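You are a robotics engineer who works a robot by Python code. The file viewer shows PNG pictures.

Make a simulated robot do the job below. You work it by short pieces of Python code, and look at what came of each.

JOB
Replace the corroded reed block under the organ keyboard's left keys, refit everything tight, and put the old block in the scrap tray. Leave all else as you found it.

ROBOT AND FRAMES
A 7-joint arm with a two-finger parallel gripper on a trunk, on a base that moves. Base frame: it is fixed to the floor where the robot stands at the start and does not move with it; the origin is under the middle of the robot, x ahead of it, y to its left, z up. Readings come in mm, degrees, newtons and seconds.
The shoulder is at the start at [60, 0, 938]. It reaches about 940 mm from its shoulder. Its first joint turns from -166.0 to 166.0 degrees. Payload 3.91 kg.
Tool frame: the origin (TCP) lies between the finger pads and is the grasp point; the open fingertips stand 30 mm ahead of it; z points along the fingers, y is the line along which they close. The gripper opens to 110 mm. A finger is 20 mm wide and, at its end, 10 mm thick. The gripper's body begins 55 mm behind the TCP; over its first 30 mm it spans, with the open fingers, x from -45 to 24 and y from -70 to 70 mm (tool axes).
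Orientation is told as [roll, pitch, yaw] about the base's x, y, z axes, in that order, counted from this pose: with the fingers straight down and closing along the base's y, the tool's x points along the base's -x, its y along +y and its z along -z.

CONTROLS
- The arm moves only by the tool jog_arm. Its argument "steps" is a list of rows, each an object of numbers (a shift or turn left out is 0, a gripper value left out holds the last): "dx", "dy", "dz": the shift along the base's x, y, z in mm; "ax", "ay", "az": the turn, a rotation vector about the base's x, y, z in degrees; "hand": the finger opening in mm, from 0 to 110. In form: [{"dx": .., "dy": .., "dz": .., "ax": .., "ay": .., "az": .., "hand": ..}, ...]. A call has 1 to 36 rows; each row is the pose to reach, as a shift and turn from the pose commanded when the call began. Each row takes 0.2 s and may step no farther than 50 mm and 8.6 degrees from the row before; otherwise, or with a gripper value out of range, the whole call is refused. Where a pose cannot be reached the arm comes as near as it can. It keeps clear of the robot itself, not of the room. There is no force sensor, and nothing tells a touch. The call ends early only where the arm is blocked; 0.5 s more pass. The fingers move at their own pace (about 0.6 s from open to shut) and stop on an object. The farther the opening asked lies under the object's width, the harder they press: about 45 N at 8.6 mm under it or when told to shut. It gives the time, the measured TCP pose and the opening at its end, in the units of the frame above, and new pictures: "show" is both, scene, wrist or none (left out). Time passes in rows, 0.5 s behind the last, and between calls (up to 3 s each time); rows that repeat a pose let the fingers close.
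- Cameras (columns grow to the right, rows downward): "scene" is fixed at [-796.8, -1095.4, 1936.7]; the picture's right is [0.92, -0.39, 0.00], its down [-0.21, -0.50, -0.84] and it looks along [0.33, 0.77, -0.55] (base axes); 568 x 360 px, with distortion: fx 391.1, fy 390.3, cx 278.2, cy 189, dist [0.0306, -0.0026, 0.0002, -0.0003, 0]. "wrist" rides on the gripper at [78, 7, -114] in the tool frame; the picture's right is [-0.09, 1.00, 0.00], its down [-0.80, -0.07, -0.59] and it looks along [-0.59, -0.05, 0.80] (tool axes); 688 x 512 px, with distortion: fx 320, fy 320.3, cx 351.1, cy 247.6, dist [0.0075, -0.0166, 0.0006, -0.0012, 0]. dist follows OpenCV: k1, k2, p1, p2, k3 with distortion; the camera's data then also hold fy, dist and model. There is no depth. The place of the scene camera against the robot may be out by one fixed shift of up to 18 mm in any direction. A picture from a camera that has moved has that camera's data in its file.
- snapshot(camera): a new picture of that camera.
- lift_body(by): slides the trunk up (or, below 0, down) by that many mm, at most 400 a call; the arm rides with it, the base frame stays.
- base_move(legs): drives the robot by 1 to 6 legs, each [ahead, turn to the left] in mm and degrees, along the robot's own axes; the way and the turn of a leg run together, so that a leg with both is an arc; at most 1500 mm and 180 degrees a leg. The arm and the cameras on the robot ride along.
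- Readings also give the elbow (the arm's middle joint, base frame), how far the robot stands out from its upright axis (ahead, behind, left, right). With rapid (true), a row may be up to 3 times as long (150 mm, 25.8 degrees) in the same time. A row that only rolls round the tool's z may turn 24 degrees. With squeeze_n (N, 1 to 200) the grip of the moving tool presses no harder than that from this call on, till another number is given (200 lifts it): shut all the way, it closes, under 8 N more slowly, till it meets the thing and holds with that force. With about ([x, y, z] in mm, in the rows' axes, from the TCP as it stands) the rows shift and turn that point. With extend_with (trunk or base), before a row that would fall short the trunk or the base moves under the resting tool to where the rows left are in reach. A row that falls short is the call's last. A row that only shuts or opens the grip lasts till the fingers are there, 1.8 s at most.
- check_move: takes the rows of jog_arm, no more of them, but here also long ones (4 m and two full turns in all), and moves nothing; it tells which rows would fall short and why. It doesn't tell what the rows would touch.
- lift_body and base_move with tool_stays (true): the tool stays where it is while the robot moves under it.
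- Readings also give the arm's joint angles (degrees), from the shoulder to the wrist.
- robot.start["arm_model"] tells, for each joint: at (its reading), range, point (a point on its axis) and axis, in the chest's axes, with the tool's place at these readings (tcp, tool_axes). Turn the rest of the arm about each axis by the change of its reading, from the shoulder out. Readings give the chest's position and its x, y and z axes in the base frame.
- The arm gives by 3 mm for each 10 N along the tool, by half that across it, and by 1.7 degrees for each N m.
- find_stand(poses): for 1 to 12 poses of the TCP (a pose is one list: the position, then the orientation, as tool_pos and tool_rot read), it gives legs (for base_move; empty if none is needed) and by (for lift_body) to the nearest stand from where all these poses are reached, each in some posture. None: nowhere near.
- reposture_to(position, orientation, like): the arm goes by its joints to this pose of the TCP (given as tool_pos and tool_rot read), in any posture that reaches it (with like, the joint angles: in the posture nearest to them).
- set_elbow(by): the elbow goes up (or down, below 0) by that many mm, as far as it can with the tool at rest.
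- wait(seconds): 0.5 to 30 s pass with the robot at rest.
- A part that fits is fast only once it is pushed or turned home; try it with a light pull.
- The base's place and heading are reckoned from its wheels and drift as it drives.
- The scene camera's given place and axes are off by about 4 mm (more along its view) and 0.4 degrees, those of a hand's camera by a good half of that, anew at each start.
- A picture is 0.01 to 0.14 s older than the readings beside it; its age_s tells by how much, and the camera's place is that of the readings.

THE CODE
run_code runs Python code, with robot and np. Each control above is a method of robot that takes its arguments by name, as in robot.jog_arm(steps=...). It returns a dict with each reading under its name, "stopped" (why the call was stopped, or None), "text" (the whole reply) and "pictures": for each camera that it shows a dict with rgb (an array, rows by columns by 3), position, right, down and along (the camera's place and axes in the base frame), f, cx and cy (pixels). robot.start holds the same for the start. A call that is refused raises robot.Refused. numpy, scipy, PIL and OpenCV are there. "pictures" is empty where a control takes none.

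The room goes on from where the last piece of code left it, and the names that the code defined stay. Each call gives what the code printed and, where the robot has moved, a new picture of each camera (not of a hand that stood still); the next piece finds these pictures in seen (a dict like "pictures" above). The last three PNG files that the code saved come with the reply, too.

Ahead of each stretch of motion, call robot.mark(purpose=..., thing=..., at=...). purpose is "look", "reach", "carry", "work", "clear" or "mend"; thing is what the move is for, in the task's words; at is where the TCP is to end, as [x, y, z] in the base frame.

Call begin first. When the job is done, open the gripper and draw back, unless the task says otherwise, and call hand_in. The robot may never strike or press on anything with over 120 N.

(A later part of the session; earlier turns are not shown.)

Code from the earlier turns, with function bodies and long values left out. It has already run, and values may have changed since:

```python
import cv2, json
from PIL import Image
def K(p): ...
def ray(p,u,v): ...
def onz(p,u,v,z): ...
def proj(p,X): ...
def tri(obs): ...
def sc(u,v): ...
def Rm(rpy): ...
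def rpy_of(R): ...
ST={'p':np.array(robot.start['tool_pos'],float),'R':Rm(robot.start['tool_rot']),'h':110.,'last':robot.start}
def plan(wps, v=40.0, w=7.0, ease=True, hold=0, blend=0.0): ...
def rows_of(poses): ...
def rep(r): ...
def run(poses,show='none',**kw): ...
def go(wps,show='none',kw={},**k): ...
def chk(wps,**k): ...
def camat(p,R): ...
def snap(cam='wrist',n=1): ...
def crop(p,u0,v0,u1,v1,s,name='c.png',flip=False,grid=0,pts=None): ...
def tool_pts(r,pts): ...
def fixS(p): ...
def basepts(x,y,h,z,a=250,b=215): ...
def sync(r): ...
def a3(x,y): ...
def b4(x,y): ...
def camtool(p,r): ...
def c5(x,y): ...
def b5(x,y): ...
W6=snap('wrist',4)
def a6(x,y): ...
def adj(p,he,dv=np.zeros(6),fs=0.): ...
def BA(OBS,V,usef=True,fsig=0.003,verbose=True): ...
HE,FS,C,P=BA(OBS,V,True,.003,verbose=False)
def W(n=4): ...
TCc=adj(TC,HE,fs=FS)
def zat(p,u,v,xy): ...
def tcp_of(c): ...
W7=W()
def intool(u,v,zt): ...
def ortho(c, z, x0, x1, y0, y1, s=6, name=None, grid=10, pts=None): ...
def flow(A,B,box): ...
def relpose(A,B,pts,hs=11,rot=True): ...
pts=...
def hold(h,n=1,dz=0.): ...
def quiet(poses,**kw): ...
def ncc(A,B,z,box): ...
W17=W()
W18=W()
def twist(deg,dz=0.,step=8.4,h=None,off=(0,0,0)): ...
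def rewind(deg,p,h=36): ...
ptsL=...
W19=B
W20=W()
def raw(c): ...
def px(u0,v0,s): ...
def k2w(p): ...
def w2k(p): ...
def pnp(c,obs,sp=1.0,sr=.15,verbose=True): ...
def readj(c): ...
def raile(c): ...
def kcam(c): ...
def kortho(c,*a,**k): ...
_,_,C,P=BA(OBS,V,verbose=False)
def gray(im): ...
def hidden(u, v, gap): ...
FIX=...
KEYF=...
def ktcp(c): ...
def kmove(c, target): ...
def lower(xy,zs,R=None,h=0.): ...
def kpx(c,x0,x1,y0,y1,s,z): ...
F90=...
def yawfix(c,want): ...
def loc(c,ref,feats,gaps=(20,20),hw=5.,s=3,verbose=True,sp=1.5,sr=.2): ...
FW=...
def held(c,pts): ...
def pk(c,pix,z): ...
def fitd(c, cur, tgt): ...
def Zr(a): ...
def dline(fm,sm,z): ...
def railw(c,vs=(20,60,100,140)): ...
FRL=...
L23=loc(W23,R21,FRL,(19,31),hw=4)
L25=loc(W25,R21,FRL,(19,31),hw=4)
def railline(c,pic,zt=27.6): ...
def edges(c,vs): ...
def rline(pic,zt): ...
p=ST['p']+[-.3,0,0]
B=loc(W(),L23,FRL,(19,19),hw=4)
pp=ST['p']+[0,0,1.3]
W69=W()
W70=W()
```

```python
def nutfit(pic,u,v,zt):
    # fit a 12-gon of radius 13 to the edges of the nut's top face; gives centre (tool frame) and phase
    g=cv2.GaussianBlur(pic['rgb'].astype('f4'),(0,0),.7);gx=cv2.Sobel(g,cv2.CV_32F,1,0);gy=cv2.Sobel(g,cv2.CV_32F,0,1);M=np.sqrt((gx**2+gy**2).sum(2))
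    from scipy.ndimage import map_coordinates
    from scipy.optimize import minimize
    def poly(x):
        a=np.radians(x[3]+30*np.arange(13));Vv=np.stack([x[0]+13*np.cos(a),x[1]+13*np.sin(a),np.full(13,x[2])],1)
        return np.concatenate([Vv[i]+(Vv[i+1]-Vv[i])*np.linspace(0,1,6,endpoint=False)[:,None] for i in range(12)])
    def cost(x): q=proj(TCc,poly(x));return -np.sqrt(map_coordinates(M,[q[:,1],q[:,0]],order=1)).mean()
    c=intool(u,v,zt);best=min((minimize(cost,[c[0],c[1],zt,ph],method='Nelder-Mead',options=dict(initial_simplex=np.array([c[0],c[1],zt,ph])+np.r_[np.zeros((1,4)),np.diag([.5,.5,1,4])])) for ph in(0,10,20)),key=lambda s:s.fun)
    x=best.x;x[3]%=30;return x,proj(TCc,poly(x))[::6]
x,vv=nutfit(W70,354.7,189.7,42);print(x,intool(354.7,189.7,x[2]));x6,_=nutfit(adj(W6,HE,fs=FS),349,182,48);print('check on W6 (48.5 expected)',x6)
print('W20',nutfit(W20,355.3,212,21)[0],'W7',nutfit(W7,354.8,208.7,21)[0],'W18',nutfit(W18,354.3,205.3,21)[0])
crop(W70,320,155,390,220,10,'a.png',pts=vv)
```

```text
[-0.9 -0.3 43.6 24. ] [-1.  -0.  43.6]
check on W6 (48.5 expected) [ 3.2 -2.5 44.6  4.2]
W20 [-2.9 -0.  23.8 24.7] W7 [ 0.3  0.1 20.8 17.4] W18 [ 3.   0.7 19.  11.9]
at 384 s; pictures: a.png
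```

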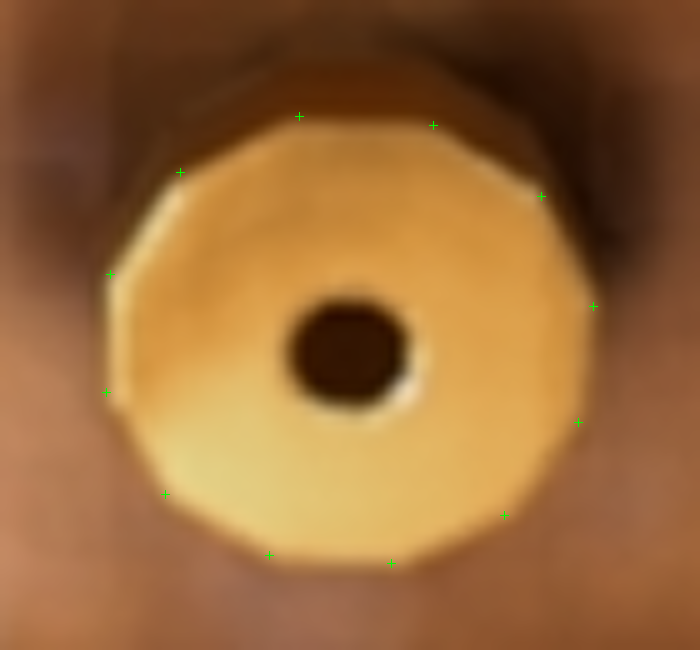

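```python
import inspect
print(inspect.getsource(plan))
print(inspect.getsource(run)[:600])
W71=W();Image.fromarray(W71['rgb']).save('a.png')
S=snap('scene');crop(S,150,60,450,300,3,'b.png')
Image.fromarray(np.hstack([W17['rgb'],W18['rgb']])).save('c.png')
print(FIX,KEYF,F90,FW,FRL,ptsL,pts,sep='\n')
```

```text
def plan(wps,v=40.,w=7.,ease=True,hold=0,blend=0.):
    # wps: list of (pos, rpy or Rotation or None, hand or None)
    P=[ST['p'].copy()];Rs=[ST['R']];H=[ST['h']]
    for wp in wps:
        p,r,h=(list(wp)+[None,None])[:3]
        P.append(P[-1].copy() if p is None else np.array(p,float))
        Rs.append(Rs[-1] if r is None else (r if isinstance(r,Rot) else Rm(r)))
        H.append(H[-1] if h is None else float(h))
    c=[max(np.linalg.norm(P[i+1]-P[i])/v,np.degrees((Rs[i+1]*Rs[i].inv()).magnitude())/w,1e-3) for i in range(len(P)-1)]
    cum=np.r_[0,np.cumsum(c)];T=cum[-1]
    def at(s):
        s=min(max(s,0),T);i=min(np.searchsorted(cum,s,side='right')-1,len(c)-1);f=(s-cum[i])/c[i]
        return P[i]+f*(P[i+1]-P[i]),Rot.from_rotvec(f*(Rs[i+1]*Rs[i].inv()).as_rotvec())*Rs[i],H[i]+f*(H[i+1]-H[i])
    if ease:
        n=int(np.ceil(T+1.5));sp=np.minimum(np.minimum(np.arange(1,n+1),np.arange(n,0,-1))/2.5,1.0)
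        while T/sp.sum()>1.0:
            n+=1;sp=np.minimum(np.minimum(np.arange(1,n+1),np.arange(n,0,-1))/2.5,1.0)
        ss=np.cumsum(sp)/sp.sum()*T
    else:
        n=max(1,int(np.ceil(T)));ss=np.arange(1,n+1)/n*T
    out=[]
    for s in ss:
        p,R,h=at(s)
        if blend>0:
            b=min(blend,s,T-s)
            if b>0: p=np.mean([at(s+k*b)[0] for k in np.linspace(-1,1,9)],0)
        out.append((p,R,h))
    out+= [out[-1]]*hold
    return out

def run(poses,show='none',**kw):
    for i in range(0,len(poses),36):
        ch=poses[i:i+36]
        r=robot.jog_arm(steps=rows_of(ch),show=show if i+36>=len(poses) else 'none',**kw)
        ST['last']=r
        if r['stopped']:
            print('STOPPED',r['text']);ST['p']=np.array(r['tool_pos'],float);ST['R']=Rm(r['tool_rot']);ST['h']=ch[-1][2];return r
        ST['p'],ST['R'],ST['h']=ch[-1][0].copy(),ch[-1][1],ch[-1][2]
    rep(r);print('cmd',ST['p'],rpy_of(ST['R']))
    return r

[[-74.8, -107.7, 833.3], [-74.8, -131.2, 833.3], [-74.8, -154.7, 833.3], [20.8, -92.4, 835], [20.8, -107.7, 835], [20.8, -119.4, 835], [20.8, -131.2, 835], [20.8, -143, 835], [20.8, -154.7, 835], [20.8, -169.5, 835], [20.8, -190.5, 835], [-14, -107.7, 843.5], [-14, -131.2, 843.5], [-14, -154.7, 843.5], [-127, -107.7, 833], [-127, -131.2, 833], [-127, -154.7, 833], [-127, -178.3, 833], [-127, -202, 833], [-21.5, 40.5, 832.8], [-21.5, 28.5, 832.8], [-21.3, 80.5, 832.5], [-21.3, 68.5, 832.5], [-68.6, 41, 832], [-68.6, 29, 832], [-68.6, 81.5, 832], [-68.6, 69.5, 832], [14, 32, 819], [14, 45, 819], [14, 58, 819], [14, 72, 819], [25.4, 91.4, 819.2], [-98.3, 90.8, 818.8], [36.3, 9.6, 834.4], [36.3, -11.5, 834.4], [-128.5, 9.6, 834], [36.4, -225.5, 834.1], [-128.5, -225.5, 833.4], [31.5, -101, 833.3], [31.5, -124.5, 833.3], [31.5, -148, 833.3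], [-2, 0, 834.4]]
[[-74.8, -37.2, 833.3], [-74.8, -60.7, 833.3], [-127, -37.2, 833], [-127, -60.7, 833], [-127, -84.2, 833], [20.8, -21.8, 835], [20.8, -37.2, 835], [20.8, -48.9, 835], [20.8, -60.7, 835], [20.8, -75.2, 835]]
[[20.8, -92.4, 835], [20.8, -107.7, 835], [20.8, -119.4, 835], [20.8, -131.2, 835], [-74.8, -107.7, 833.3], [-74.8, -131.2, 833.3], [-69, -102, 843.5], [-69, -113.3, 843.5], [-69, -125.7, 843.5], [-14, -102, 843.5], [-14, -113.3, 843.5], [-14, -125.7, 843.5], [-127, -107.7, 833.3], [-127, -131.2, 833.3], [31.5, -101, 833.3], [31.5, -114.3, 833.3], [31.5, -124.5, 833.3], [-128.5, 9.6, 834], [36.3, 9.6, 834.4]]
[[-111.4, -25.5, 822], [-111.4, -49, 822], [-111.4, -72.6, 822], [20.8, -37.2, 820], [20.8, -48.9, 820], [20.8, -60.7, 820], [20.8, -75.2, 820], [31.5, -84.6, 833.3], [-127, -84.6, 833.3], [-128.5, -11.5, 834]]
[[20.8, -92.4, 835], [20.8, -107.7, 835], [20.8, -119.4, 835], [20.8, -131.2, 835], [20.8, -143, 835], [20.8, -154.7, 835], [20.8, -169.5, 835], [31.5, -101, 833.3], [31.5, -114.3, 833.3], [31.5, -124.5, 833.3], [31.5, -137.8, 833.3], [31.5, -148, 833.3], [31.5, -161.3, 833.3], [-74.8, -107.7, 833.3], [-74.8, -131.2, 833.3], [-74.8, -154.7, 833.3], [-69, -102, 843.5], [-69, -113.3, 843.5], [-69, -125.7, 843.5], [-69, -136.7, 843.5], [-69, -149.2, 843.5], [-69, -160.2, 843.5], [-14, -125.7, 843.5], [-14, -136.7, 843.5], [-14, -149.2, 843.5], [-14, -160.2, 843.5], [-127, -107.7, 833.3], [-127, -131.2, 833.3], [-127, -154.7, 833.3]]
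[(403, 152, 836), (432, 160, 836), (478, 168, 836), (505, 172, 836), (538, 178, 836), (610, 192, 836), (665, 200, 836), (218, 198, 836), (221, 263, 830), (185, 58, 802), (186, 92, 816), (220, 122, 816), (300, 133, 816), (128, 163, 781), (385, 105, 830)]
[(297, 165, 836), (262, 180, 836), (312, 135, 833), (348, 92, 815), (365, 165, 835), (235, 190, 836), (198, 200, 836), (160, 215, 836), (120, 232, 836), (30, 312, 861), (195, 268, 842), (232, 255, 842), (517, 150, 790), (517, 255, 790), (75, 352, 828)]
at 384 s; pictures: a.png, b.png, c.png
```

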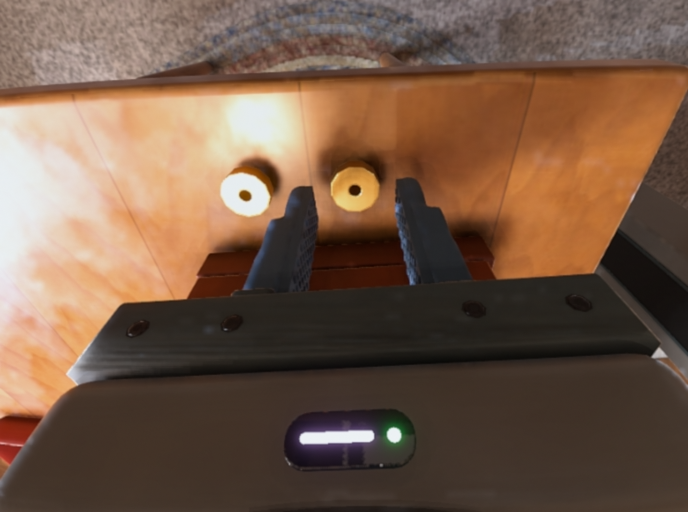

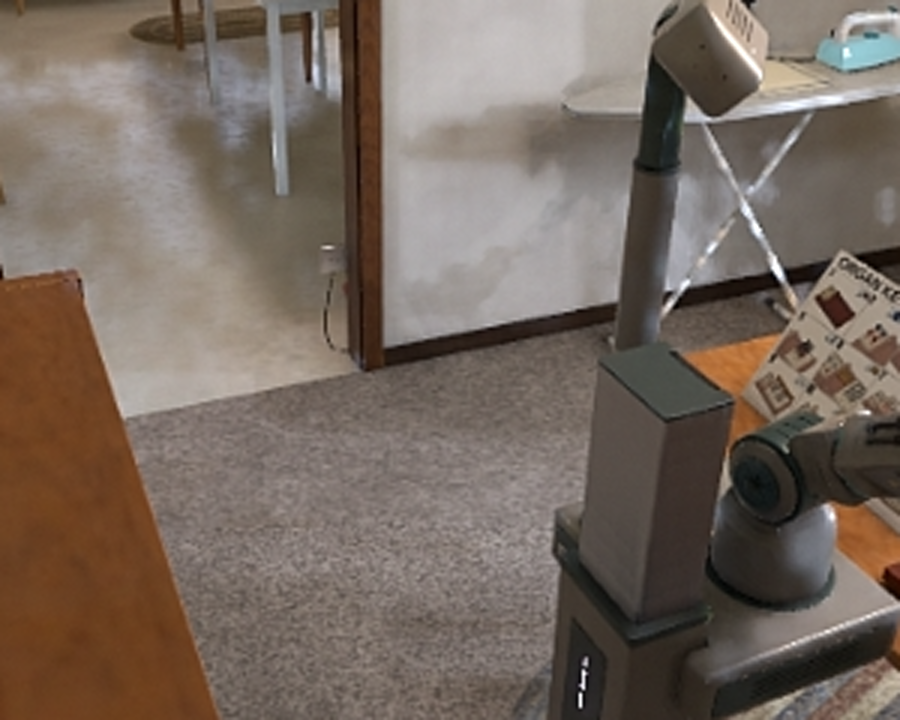

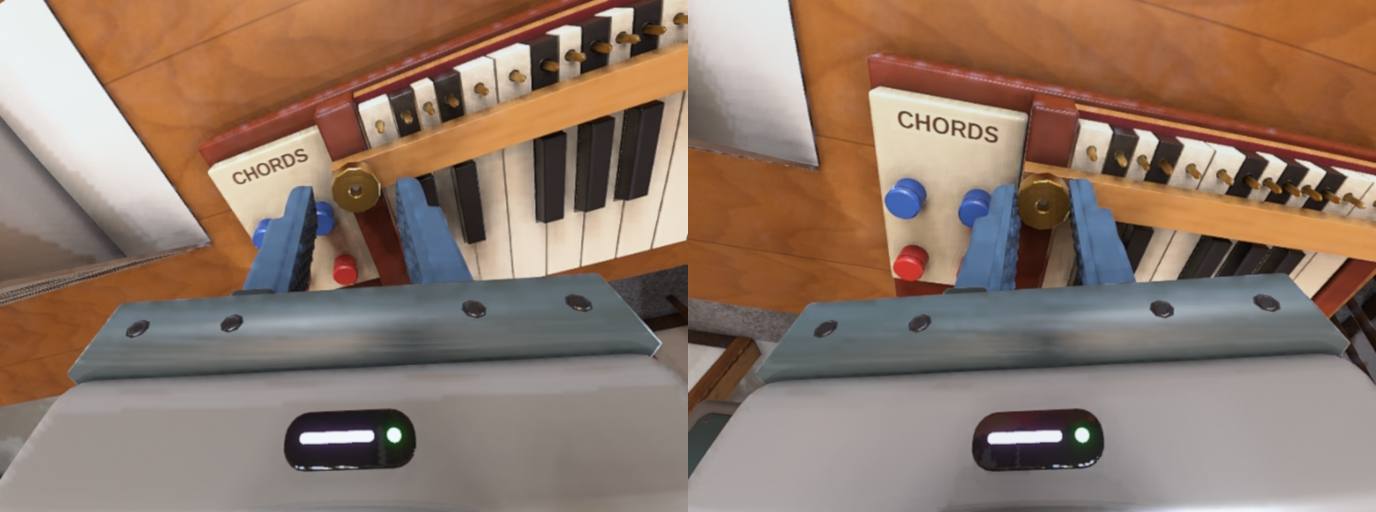

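```python
x,q=nutfit(W71,354.7,189.7,43.5);print(x)
crop(W71,315,150,395,230,9,'a.png',pts=q)
x2,q2=nutfit(W71,244.7,195,43.5);print(x2)
crop(W71,205,155,285,235,9,'b.png',pts=q2)
print(tcp_of(W71)[0],onz(W71,354.7,189.7,793.3),onz(W71,244.7,195,793.3))
```

```text
[-0.9 -0.3 43.6 24.1]
[  0.8 -58.3  44.    7.4]
[ 414.  -561.6  836.5] [ 414.  -560.6  793.3] [ 472.1 -562.8  793.3]
at 384 s; pictures: a.png, b.png
```

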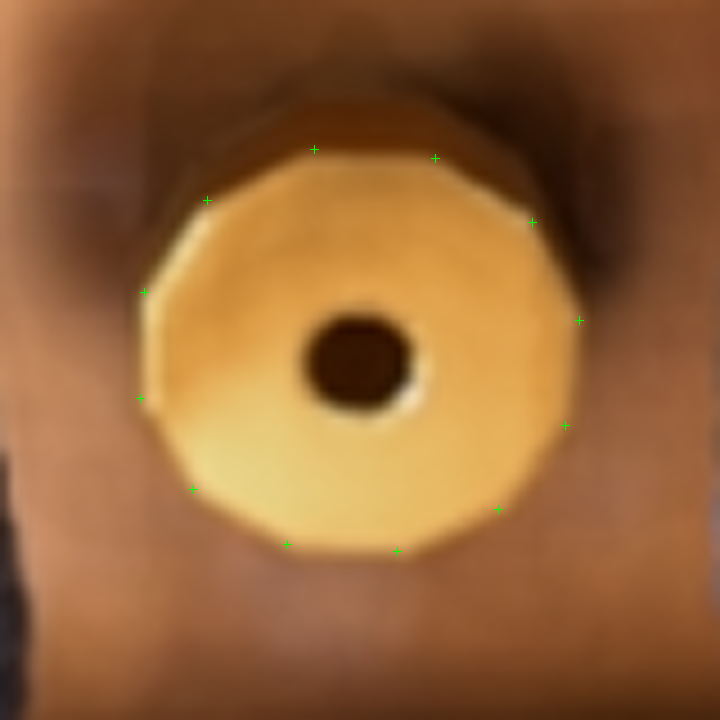

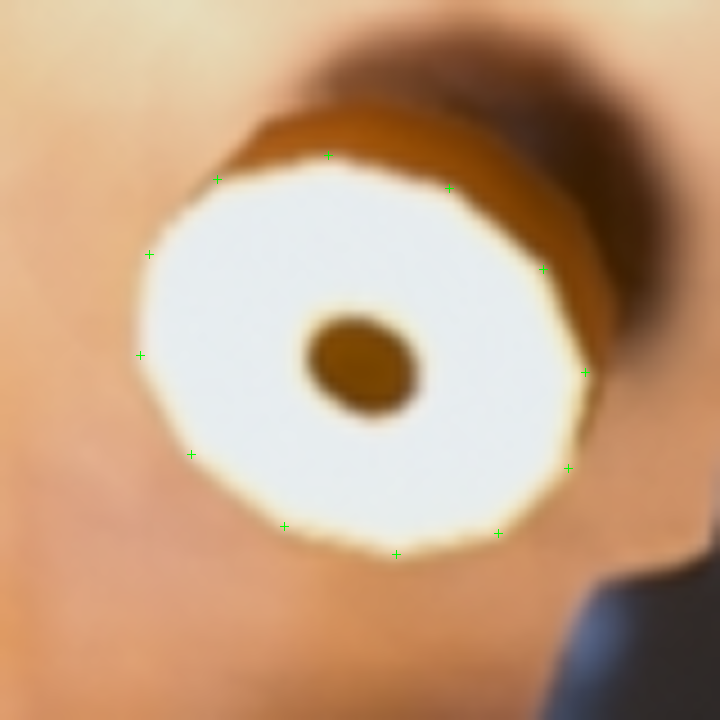

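```python
robot.mark(purpose='reach',thing='left thumb nut of the key rail',at=[414,-560.6,815.5])
ps=plan([((412,-560,813.8),(0,0,81),33)],v=10,w=5)
r=run(ps+[(ps[-1][0],ps[-1][1],0.)],squeeze_n=45)
W72=W();x,q=nutfit(W72,354.8,208.7,22);print(x,tcp_of(W72)[0]);crop(W72,300,155,410,265,7,'a.png',pts=q)
```

```text
{'stopped': None, 'time_s': 385.9, 'tool_pos': [412.6, -560.2, 815.2], 'tool_rot': [-0.1, -0.3, 80.8], 'finger_gap': 23.8, 'joint angles': [77.9, 53.3, 40.1, 112.1, -57.6, 38.1, -80.5], 'elbow': [192.8, -532.4, 1279.3]}
cmd [ 412.  -560.   813.8] [ 0.  0. 81.]
[-1.7 -0.1 25.1 13.2] [ 414.2 -559.4  816.2]
at 386 s; pictures: scene, wrist, a.png
```

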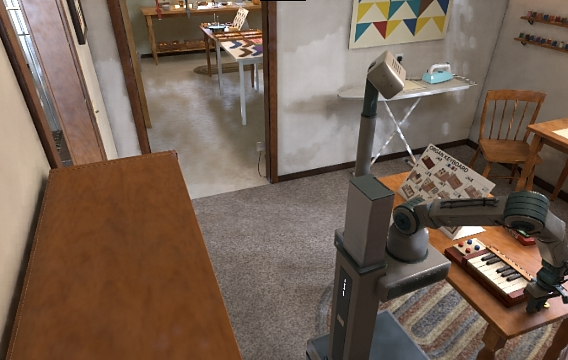

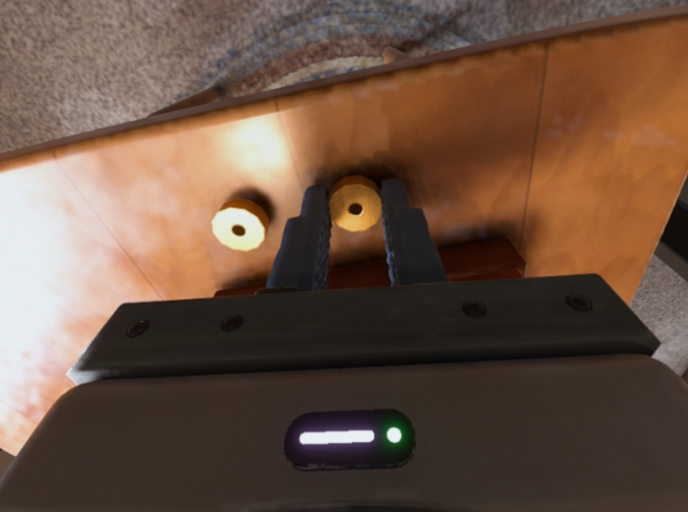

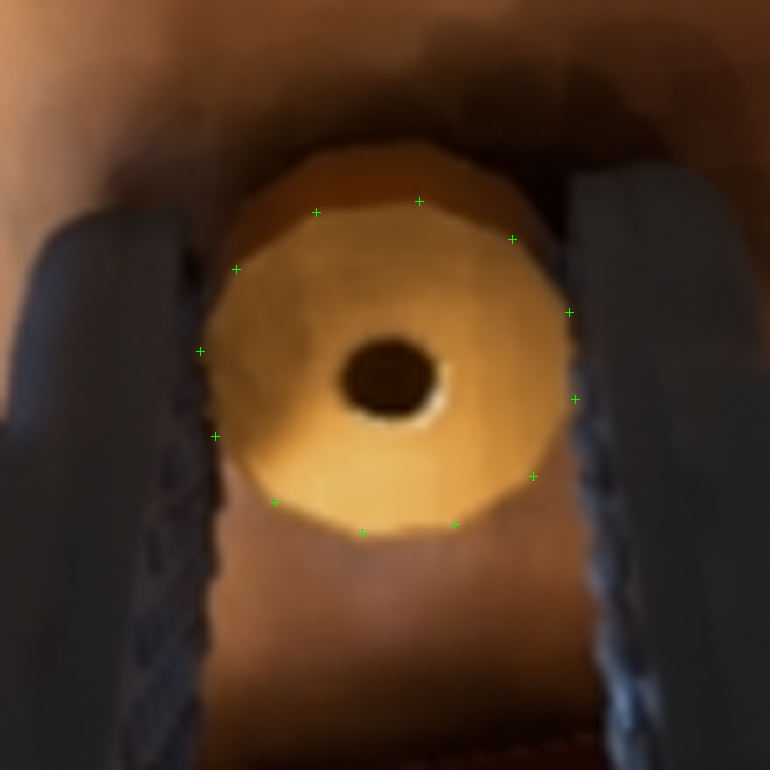

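```python
for zt in (21.6,22.5,23.5): print(intool(355.2,208.5,zt))
robot.mark(purpose='carry',thing='left thumb nut of the key rail',at=[474.9,-294.1,925])
ps=plan([((412,-558,870),(0,0,88),0),((422,-515,922),(0,0,108),0),((470,-312,932),(0,0,187),0),((474,-294.3,924),(0,0,194.2),0)],v=32,w=7.5,blend=.7)
print(len(ps));print(robot.check_move(steps=rows_of(ps))['text'][:400])
```

```text
[ 0.1  0.1 21.6]
[-0.4  0.1 22.5]
[-1.   0.  23.5]
18
every row is in reach
at 386 s; pictures: scene, wrist
```

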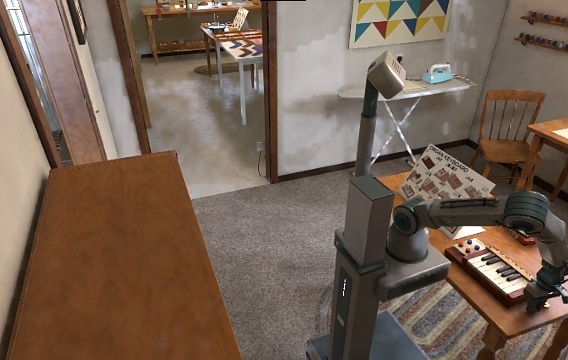

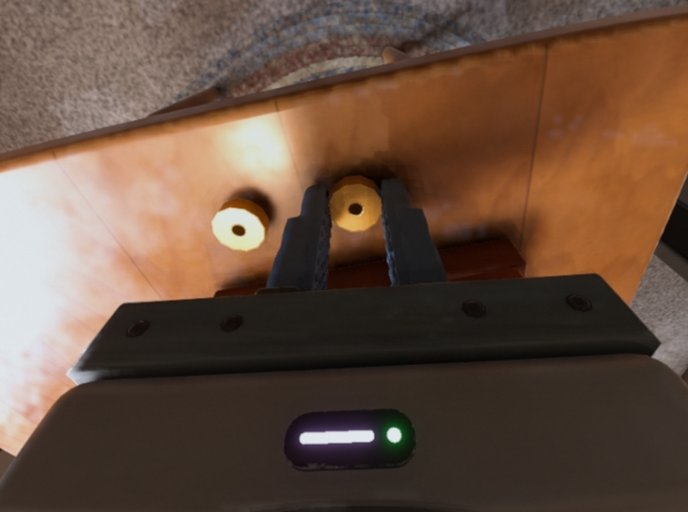

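```python
r=run(ps)
W73=W();c73=loc(W73,C['W18'],FIX+KEYF,gaps=(24,24))
crop(c73,270,120,440,260,6,'a.png',pts=proj(c73,[k2w([0,0,848]),k2w([0,0,857])]))
```

```text
{'stopped': None, 'time_s': 389.9, 'tool_pos': [474.1, -291.9, 924.2], 'tool_rot': [0.3, 0.0, -166.1], 'finger_gap': 23.8, 'joint angles': [66.5, 50.7, 72.5, 127.3, -63.6, 56.0, -147.7], 'elbow': [253.4, -483.3, 1308.0]}
cmd [ 474.  -294.3  924. ] [   0.     0.  -165.8]
n 19 of 27 pnp d [ 0.12 -0.54  0.46  0.26  0.13 -0.22] rms 0.27 TCP k [ -0.91   0.08 925.5 ] [   0.14   -0.2  -166.44]
at 390 s; pictures: scene, wrist, a.png
```

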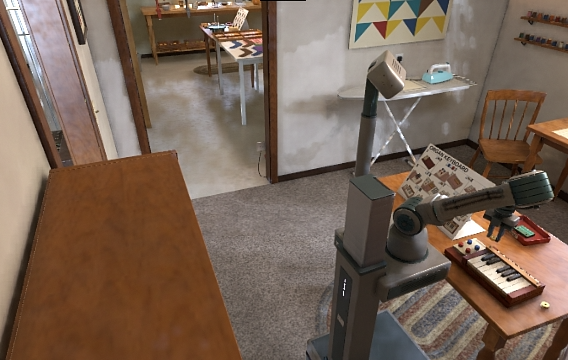

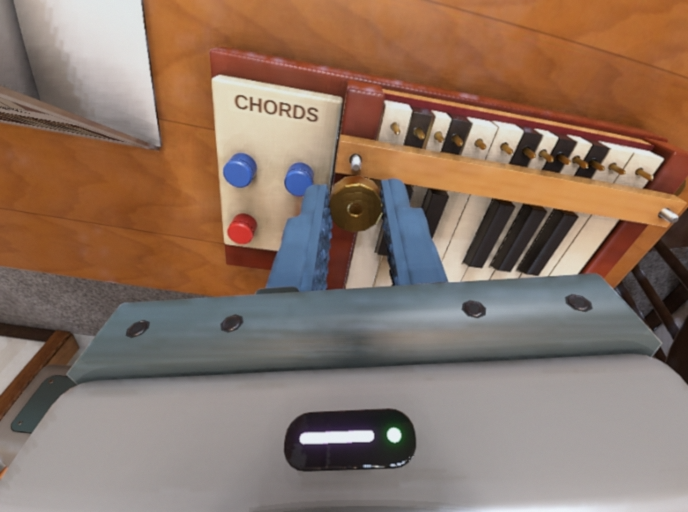

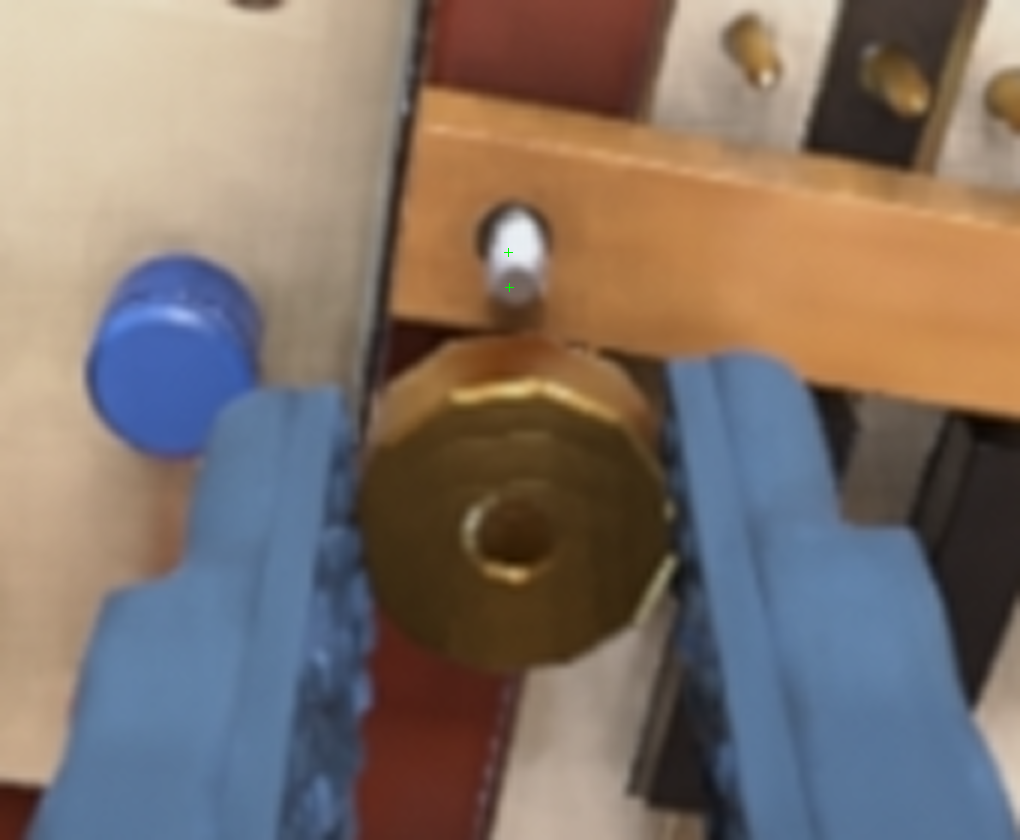

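```python
with np.printoptions(precision=2):
    print('W18 nut',w2k(onz(C['W18'],354.3,205.3,861)),'tcp',ktcp(C['W18']))
    for z in (855,857,859): print('stud top',w2k(onz(c73,355.5,167.3,z)))
    for z in (846,847,848): print('rail hole',w2k(onz(c73,355.2,159.2,z)))
    print('held nut',w2k(held(c73,np.array([intool(355.2,208.5,22.3)]))))
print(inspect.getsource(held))
crop(C['W18'],315,165,395,245,9,'a.png',grid=10);crop(c73,315,165,395,245,9,'b.png',grid=10);crop(W19,315,165,395,245,9,'c.png',grid=10)
```

```text
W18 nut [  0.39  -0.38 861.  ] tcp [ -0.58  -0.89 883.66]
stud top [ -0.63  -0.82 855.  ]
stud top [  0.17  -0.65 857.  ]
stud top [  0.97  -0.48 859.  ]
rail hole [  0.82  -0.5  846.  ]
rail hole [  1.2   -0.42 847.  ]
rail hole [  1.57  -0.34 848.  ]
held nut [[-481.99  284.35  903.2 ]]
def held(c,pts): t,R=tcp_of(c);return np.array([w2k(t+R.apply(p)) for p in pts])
at 390 s; pictures: a.png, b.png, c.png
```

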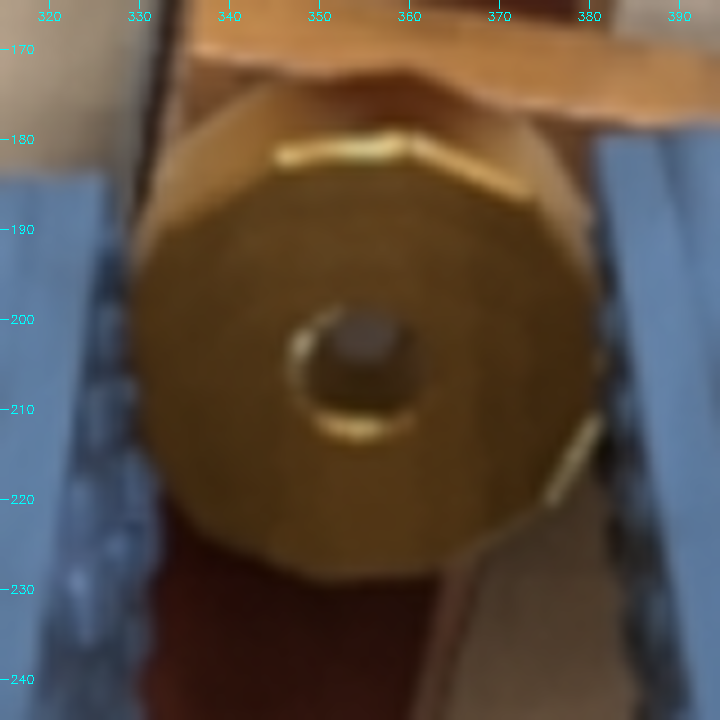

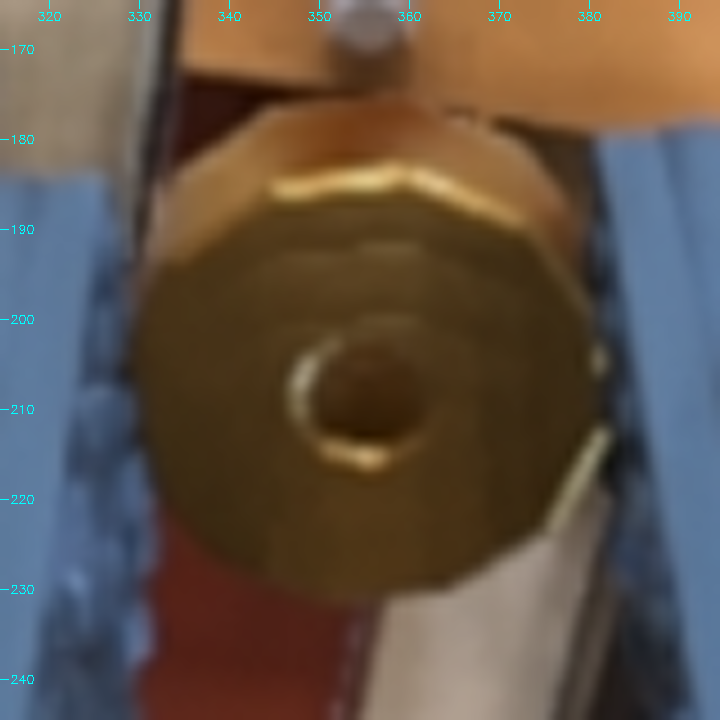

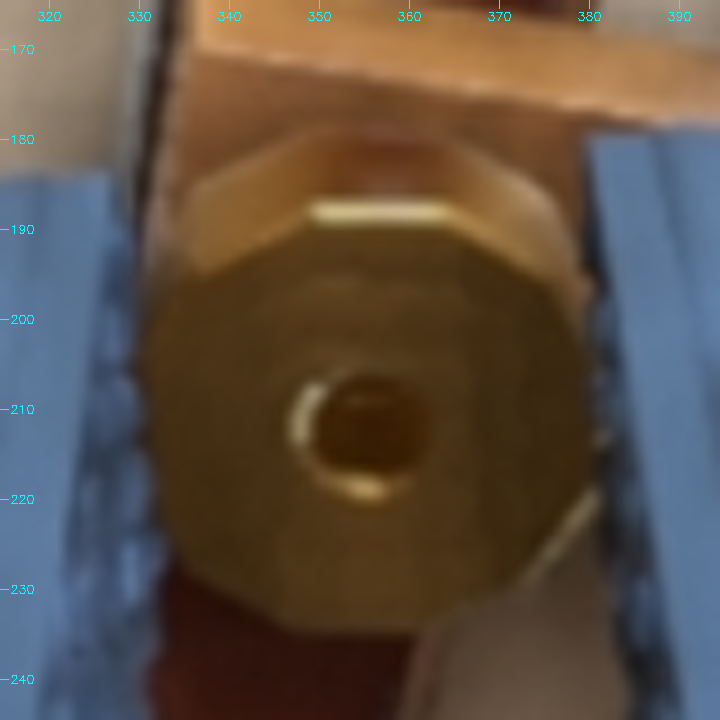

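```python
p=kmove(c73,[0.7,-0.45,895]);print(p)
robot.mark(purpose='carry',thing='left thumb nut of the key rail',at=[475.5,-294.6,895])
r=go([(p,None,0)],v=14)
W74=W();c74=loc(W74,C['W18'],FIX+KEYF,gaps=(24,24))
with np.printoptions(precision=2): print('held nut',held(c74,[intool(355.2,208.5,22.3),intool(355.2,208.5,22.3)+[0,0,13.5]]))
crop(c74,270,120,440,260,6,'a.png')
```

```text
[ 475.6 -294.9  893.5]
{'stopped': None, 'time_s': 391.0, 'tool_pos': [475.4, -292.9, 896.2], 'tool_rot': [0.3, 0.0, -165.8], 'finger_gap': 23.8, 'joint angles': [63.8, 53.0, 68.0, 127.4, -67.9, 53.5, -145.5], 'elbow': [272.3, -487.3, 1295.2]}
cmd [ 475.6 -294.9  893.5] [   0.     0.  -165.8]
n 27 of 31 pnp d [-0.54 -0.35 -0.24  0.13  0.13 -0.32] rms 0.25 TCP k [  1.42  -0.21 895.98] [   0.13   -0.21 -166.09]
held nut [[  1.05  -0.42 873.68]
 [  1.01  -0.47 860.18]]
at 391 s; pictures: scene, wrist, a.png
```

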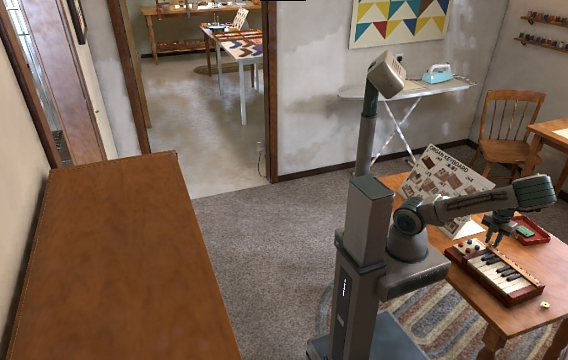

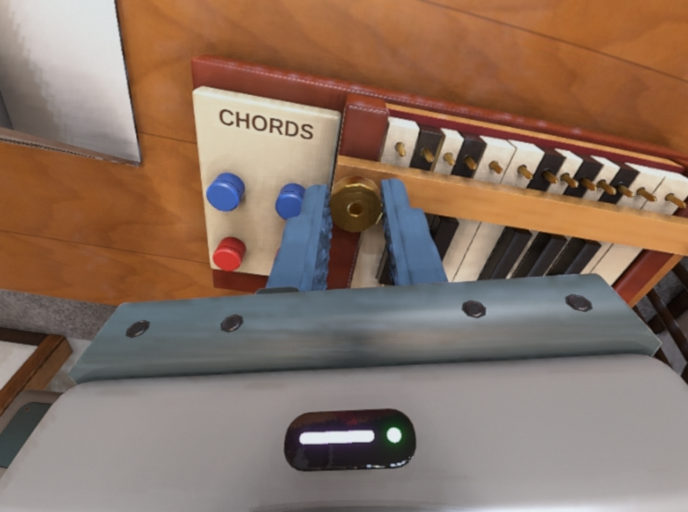

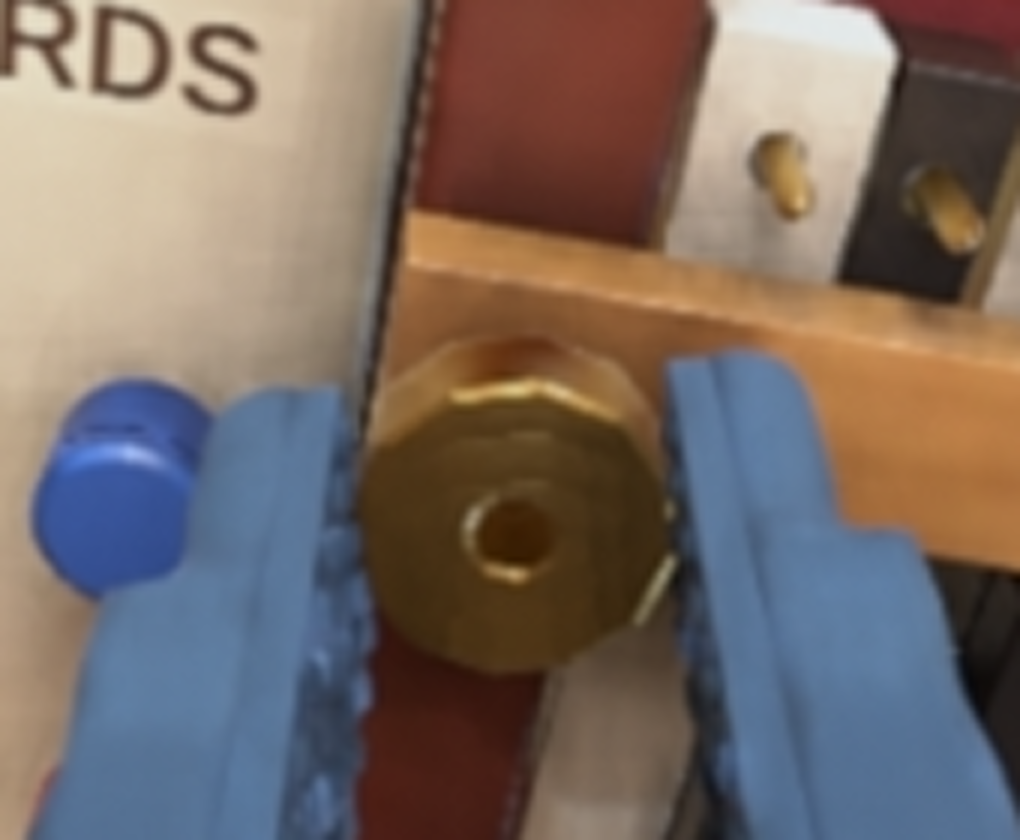

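```python
robot.mark(purpose='carry',thing='left thumb nut of the key rail',at=[475.5,-294.6,887])
xy=ST['p'][:2]+[-.55,0]
r=run(lower(xy,[892,890,888,886.5,885.3,884.5]))
W75=W();c75=loc(W75,C['W18'],FIX+KEYF,gaps=(24,24))
with np.printoptions(precision=2): print('held nut',held(c75,[intool(355.2,208.5,22.3),intool(355.2,208.5,22.3)+[0,0,13.5]]))
print(flow(W74,W75,(335,185,375,225)))
c19=loc(W19,C['W18'],FIX+KEYF,gaps=(24,24))
crop(c75,315,165,395,245,9,'a.png',grid=10)
```

```text
{'stopped': None, 'time_s': 392.4, 'tool_pos': [476.0, -294.3, 887.5], 'tool_rot': [0.2, 0.0, -165.7], 'finger_gap': 24.3, 'joint angles': [63.3, 53.7, 66.8, 127.4, -69.1, 52.8, -145.1], 'elbow': [276.3, -487.4, 1289.9]}
cmd [ 475.1 -294.9  884.5] [   0.     0.  -165.8]
n 28 of 31 pnp d [ 0.15 -0.62  0.21  0.12  0.11 -0.28] rms 0.23 TCP k [  0.89  -0.63 887.92] [  -0.03   -0.17 -166.  ]
held nut [[  0.51  -0.79 865.62]
 [  0.47  -0.79 852.12]]
[-0.05, -0.03, 0.98]
n 30 of 30 pnp d [ 1.18  0.25  0.31  0.13  0.14 -0.25] rms 0.16 TCP k [  1.5   -0.54 890.13] [   0.28   -0.15 -166.21]
at 392 s; pictures: scene, wrist, a.png
```

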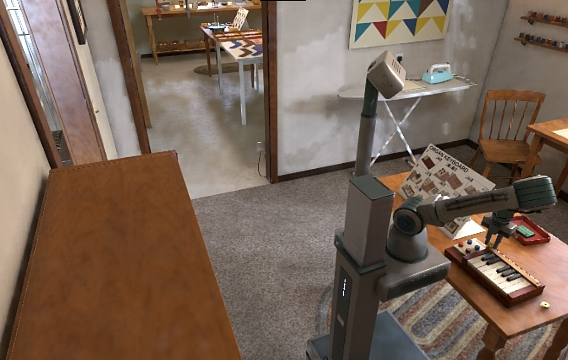

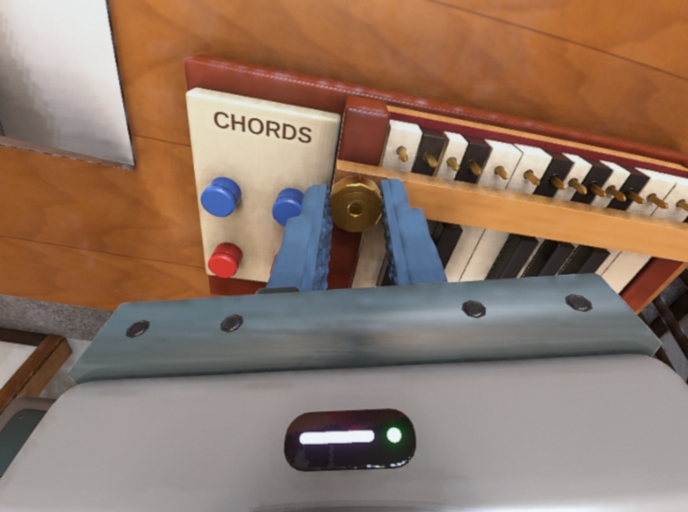

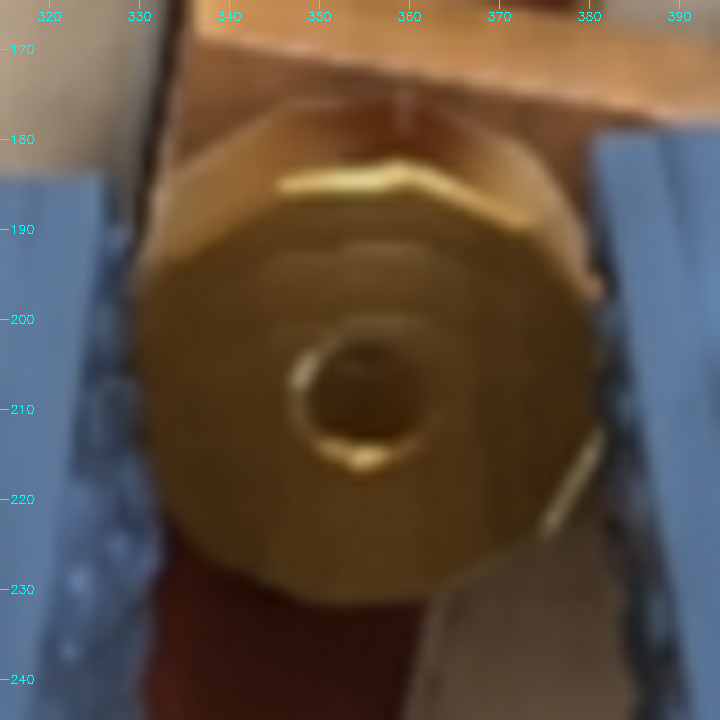

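```python
robot.mark(purpose='work',thing='left thumb nut of the key rail',at=[475.5,-294.6,886.5])
r=run(twist(-360,dz=-1.5,off=(-.3,.1,0)))
W76=W();c76=loc(W76,C['W18'],FIX+KEYF,gaps=(24,24))
f=flow(W74,W76,(335,185,375,225));print(f)
with np.printoptions(precision=2): print('held nut',held(c76,[intool(355.2+f[0],208.5+f[1],22.3)]))
crop(c76,315,165,395,245,9,'a.png',grid=10)
```

```text
{'stopped': None, 'time_s': 402.1, 'tool_pos': [475.7, -294.6, 886.7], 'tool_rot': [0.4, 0.0, -165.7], 'finger_gap': 22.9, 'joint angles': [0.4, 29.5, -11.8, 127.5, 13.0, 24.5, 143.2], 'elbow': [319.4, -228.6, 1388.5]}
cmd [ 475.1 -294.9  883. ] [   0.     0.  -165.8]
n 28 of 31 pnp d [-0.93 -0.06  0.04  0.09  0.19 -0.35] rms 0.25 TCP k [  1.03  -0.48 886.59] [   0.22   -0.15 -165.98]
[0.14, 0.66, 0.95]
held nut [[  0.36  -0.86 864.29]]
at 402 s; pictures: scene, wrist, a.png
```

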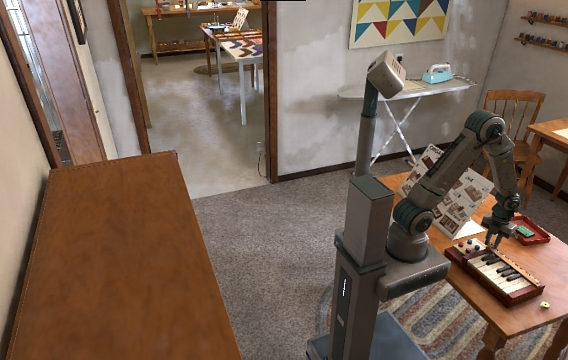

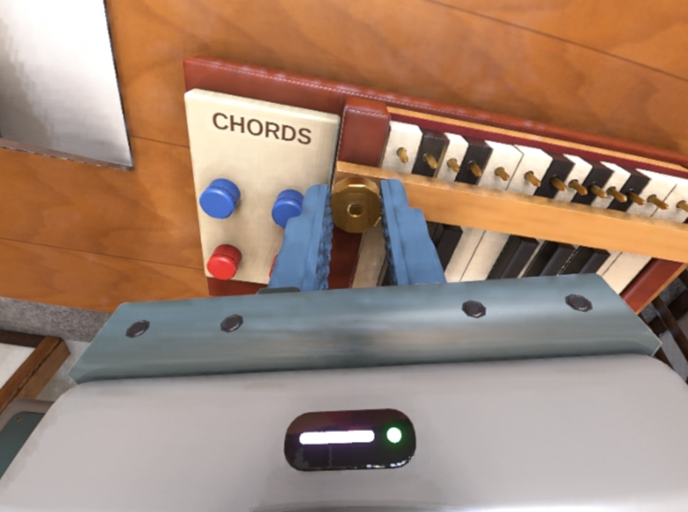

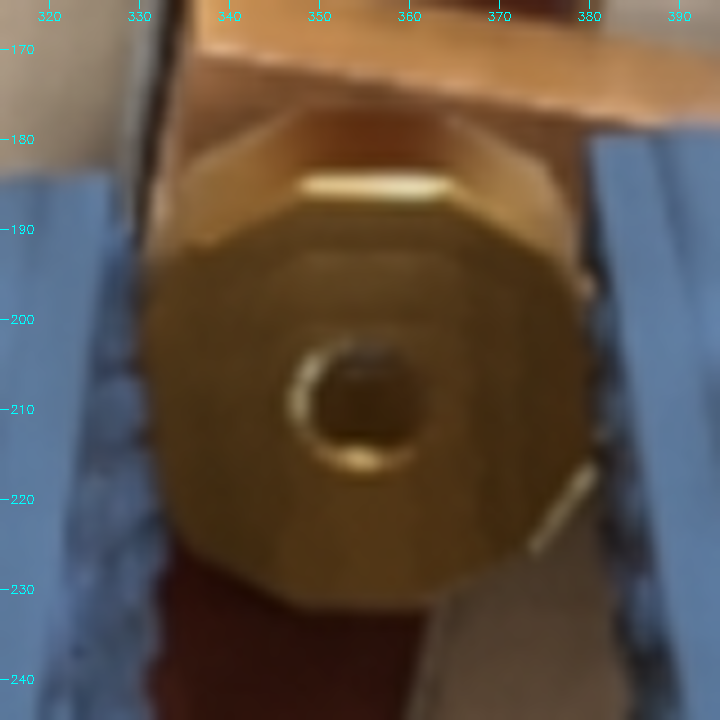

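```python
def chk(ref=C['W18'],feats=FIX+KEYF,base=None):
    w=W();c=loc(w,ref,feats,gaps=(24,24));f=flow(W76,w,(335,187,375,227))
    with np.printoptions(precision=2): print('nut px shift',f,'nut',held(c,[intool(355.3+f[0],209.1+f[1],22.3)]),'gap',ST['last']['finger_gap'],'rot',ST['last']['tool_rot'])
    return c
robot.mark(purpose='work',thing='left thumb nut of the key rail',at=[475.5,-294.6,885.5])
rewind(360,(475.1,-294.9,884.0))
c77=chk()
r=run(twist(-360,dz=-1.2))
c78=chk()
def pair(cs,name='a.png',box=(315,165,395,245),s=6):
    u0,v0,u1,v1=box
    Image.fromarray(np.hstack([cv2.resize(c['rgb'][v0:v1,u0:u1],None,fx=s,fy=s,interpolation=cv2.INTER_CUBIC) for c in cs])).save(name)
pair([c77,c78,C['W18']])
```

```text
n 28 of 31 pnp d [ 0.58 -0.3   0.25  0.11  0.09 -0.28] rms 0.22 TCP k [  0.56  -0.6  885.76] [   0.05   -0.09 -166.08]
nut px shift [-0.11, -0.17, 0.98] nut [[ -0.    -0.82 863.46]] gap 22.9 rot [0.1, 0.1, -165.7]
{'stopped': None, 'time_s': 416.7, 'tool_pos': [475.8, -295.1, 885.3], 'tool_rot': [0.0, -0.1, -165.8], 'finger_gap': 23.0, 'joint angles': [1.4, 29.7, -11.0, 127.4, 12.8, 24.4, 143.2], 'elbow': [323.4, -234.6, 1389.5]}
cmd [ 475.1 -294.9  882.8] [   0.     0.  -165.8]
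n 28 of 31 pnp d [-0.17  0.79  0.23  0.18  0.13 -0.14] rms 0.22 TCP k [  0.61  -0.67 884.78] [  -0.11   -0.19 -165.87]
nut px shift [-0.16, -0.13, 0.98] nut [[ -0.04  -0.82 862.48]] gap 23.0 rot [0.0, -0.1, -165.8]
at 417 s; pictures: scene, wrist, a.png
```

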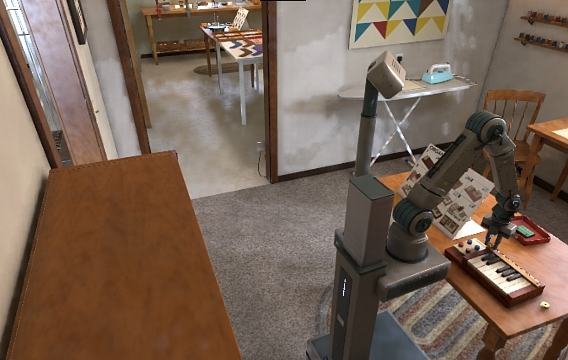

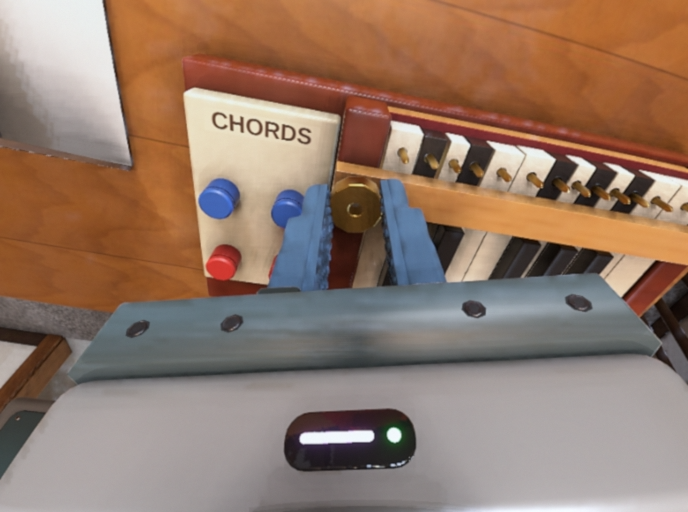

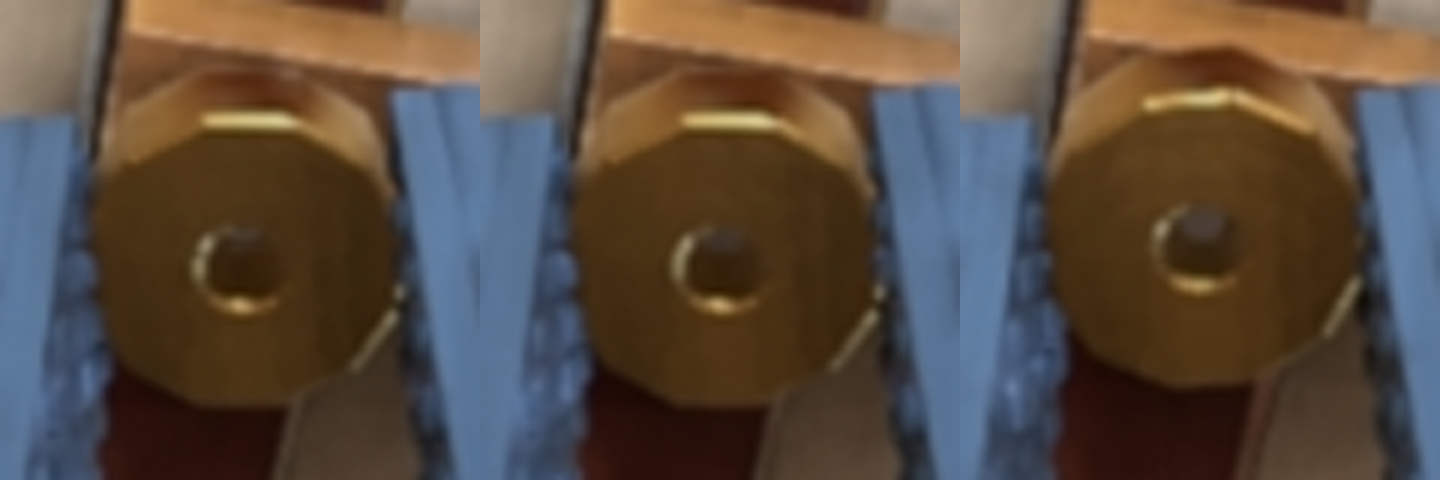

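```python
def nutz(c,u,v,ax):
    a=w2k(onz(c,u,v,860.));b=w2k(onz(c,u,v,865.));d=(b-a)[:2]/5;t=d@(np.array(ax)-a[:2])/(d@d);return 860+t
AXL=(.39,-.38)
def chk(ref=C['W18'],feats=FIX+KEYF,ax=AXL):
    w=W();c=loc(w,ref,feats,gaps=(24,24));f=flow(W76,w,(335,187,375,227))
    print('nut px shift',f,'nut top z %.2f'%nutz(c,355.3+f[0],209.1+f[1],ax),'gap',ST['last']['finger_gap'],'rot',ST['last']['tool_rot'])
    return c
print([round(nutz(c,355.3+f[0],209.1+f[1],AXL),2) for c,f in((c76,(0,0)),(c77,(-.11,-.17)),(c78,(-.16,-.13)))])
robot.mark(purpose='work',thing='left thumb nut of the key rail',at=[475.5,-294.6,883.5])
rewind(360,(475.1,-294.9,883.0))
r=quiet(twist(-360,dz=-1.1))
c79=chk()
```

```text
[np.float64(864.47), np.float64(864.31), np.float64(863.37)]
n 28 of 31 pnp d [-0.28  0.7  -0.32  0.09  0.11 -0.31] rms 0.23 TCP k [  0.69  -0.76 883.64] [  -0.15   -0.42 -166.16]
nut px shift [-0.14, 0.35, 0.99] nut top z 862.72 gap 23.0 rot [0.1, -0.2, -165.9]
at 431 s; pictures: scene, wrist
```

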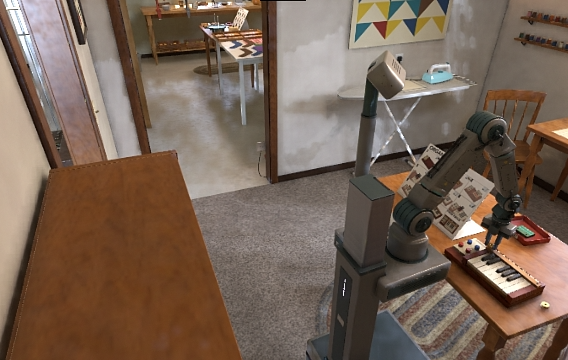

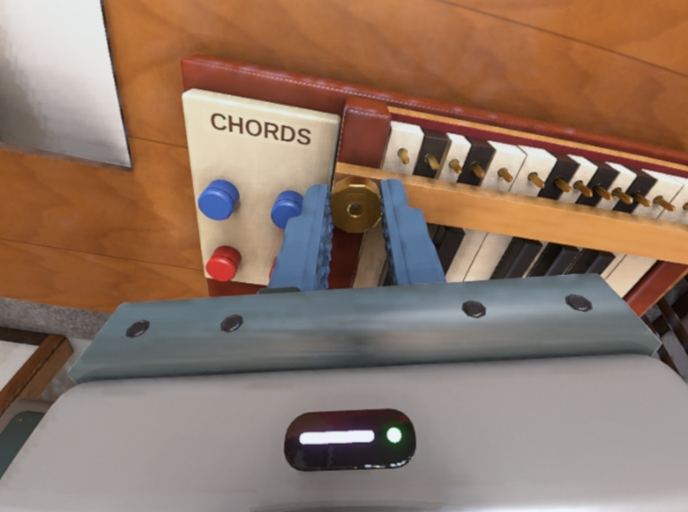

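```python
S0=snap('scene',4) if 'n' in inspect.signature(snap).parameters else snap('scene')
robot.mark(purpose='work',thing='left thumb nut of the key rail',at=[475.5,-294.6,883.3])
rewind(360,(475.1,-294.9,882.2))
c80=chk()
r=run(twist(-270,dz=-.7))
c81=chk()
S1=snap('scene');print(flow(S0,S1,(495,275,545,305)))
pair([c80,c81,C['W18']])
```

```text
n 28 of 31 pnp d [ 0.2  -0.1  -0.29  0.14  0.08 -0.26] rms 0.2 TCP k [  0.74  -0.56 884.14] [   0.11   -0.39 -165.94]
nut px shift [-0.08, -0.24, 0.98] nut top z 862.49 gap 23.0 rot [0.4, -0.3, -165.6]
{'stopped': None, 'time_s': 443.6, 'tool_pos': [475.6, -292.9, 883.6], 'tool_rot': [0.4, -0.3, -75.9], 'finger_gap': 23.0, 'joint angles': [21.2, 30.0, 12.2, 127.7, -15.7, 24.0, 79.8], 'elbow': [311.6, -296.0, 1387.0]}
cmd [ 475.1 -294.9  881.5] [  0.    0.  -75.8]
n 4 of 4 pnp d [-0.85 -0.01 -0.16 -0.    0.02  0.01] rms 0.03 TCP k [ -0.08  -0.3  882.99] [  0.28  -0.28 -75.87]
nut px shift [0.46, -3.79, 0.46] nut top z 858.11 gap 23.0 rot [0.4, -0.3, -75.9]
[-0.02, 0.0, 1.0]
at 444 s; pictures: scene, wrist, a.png
```

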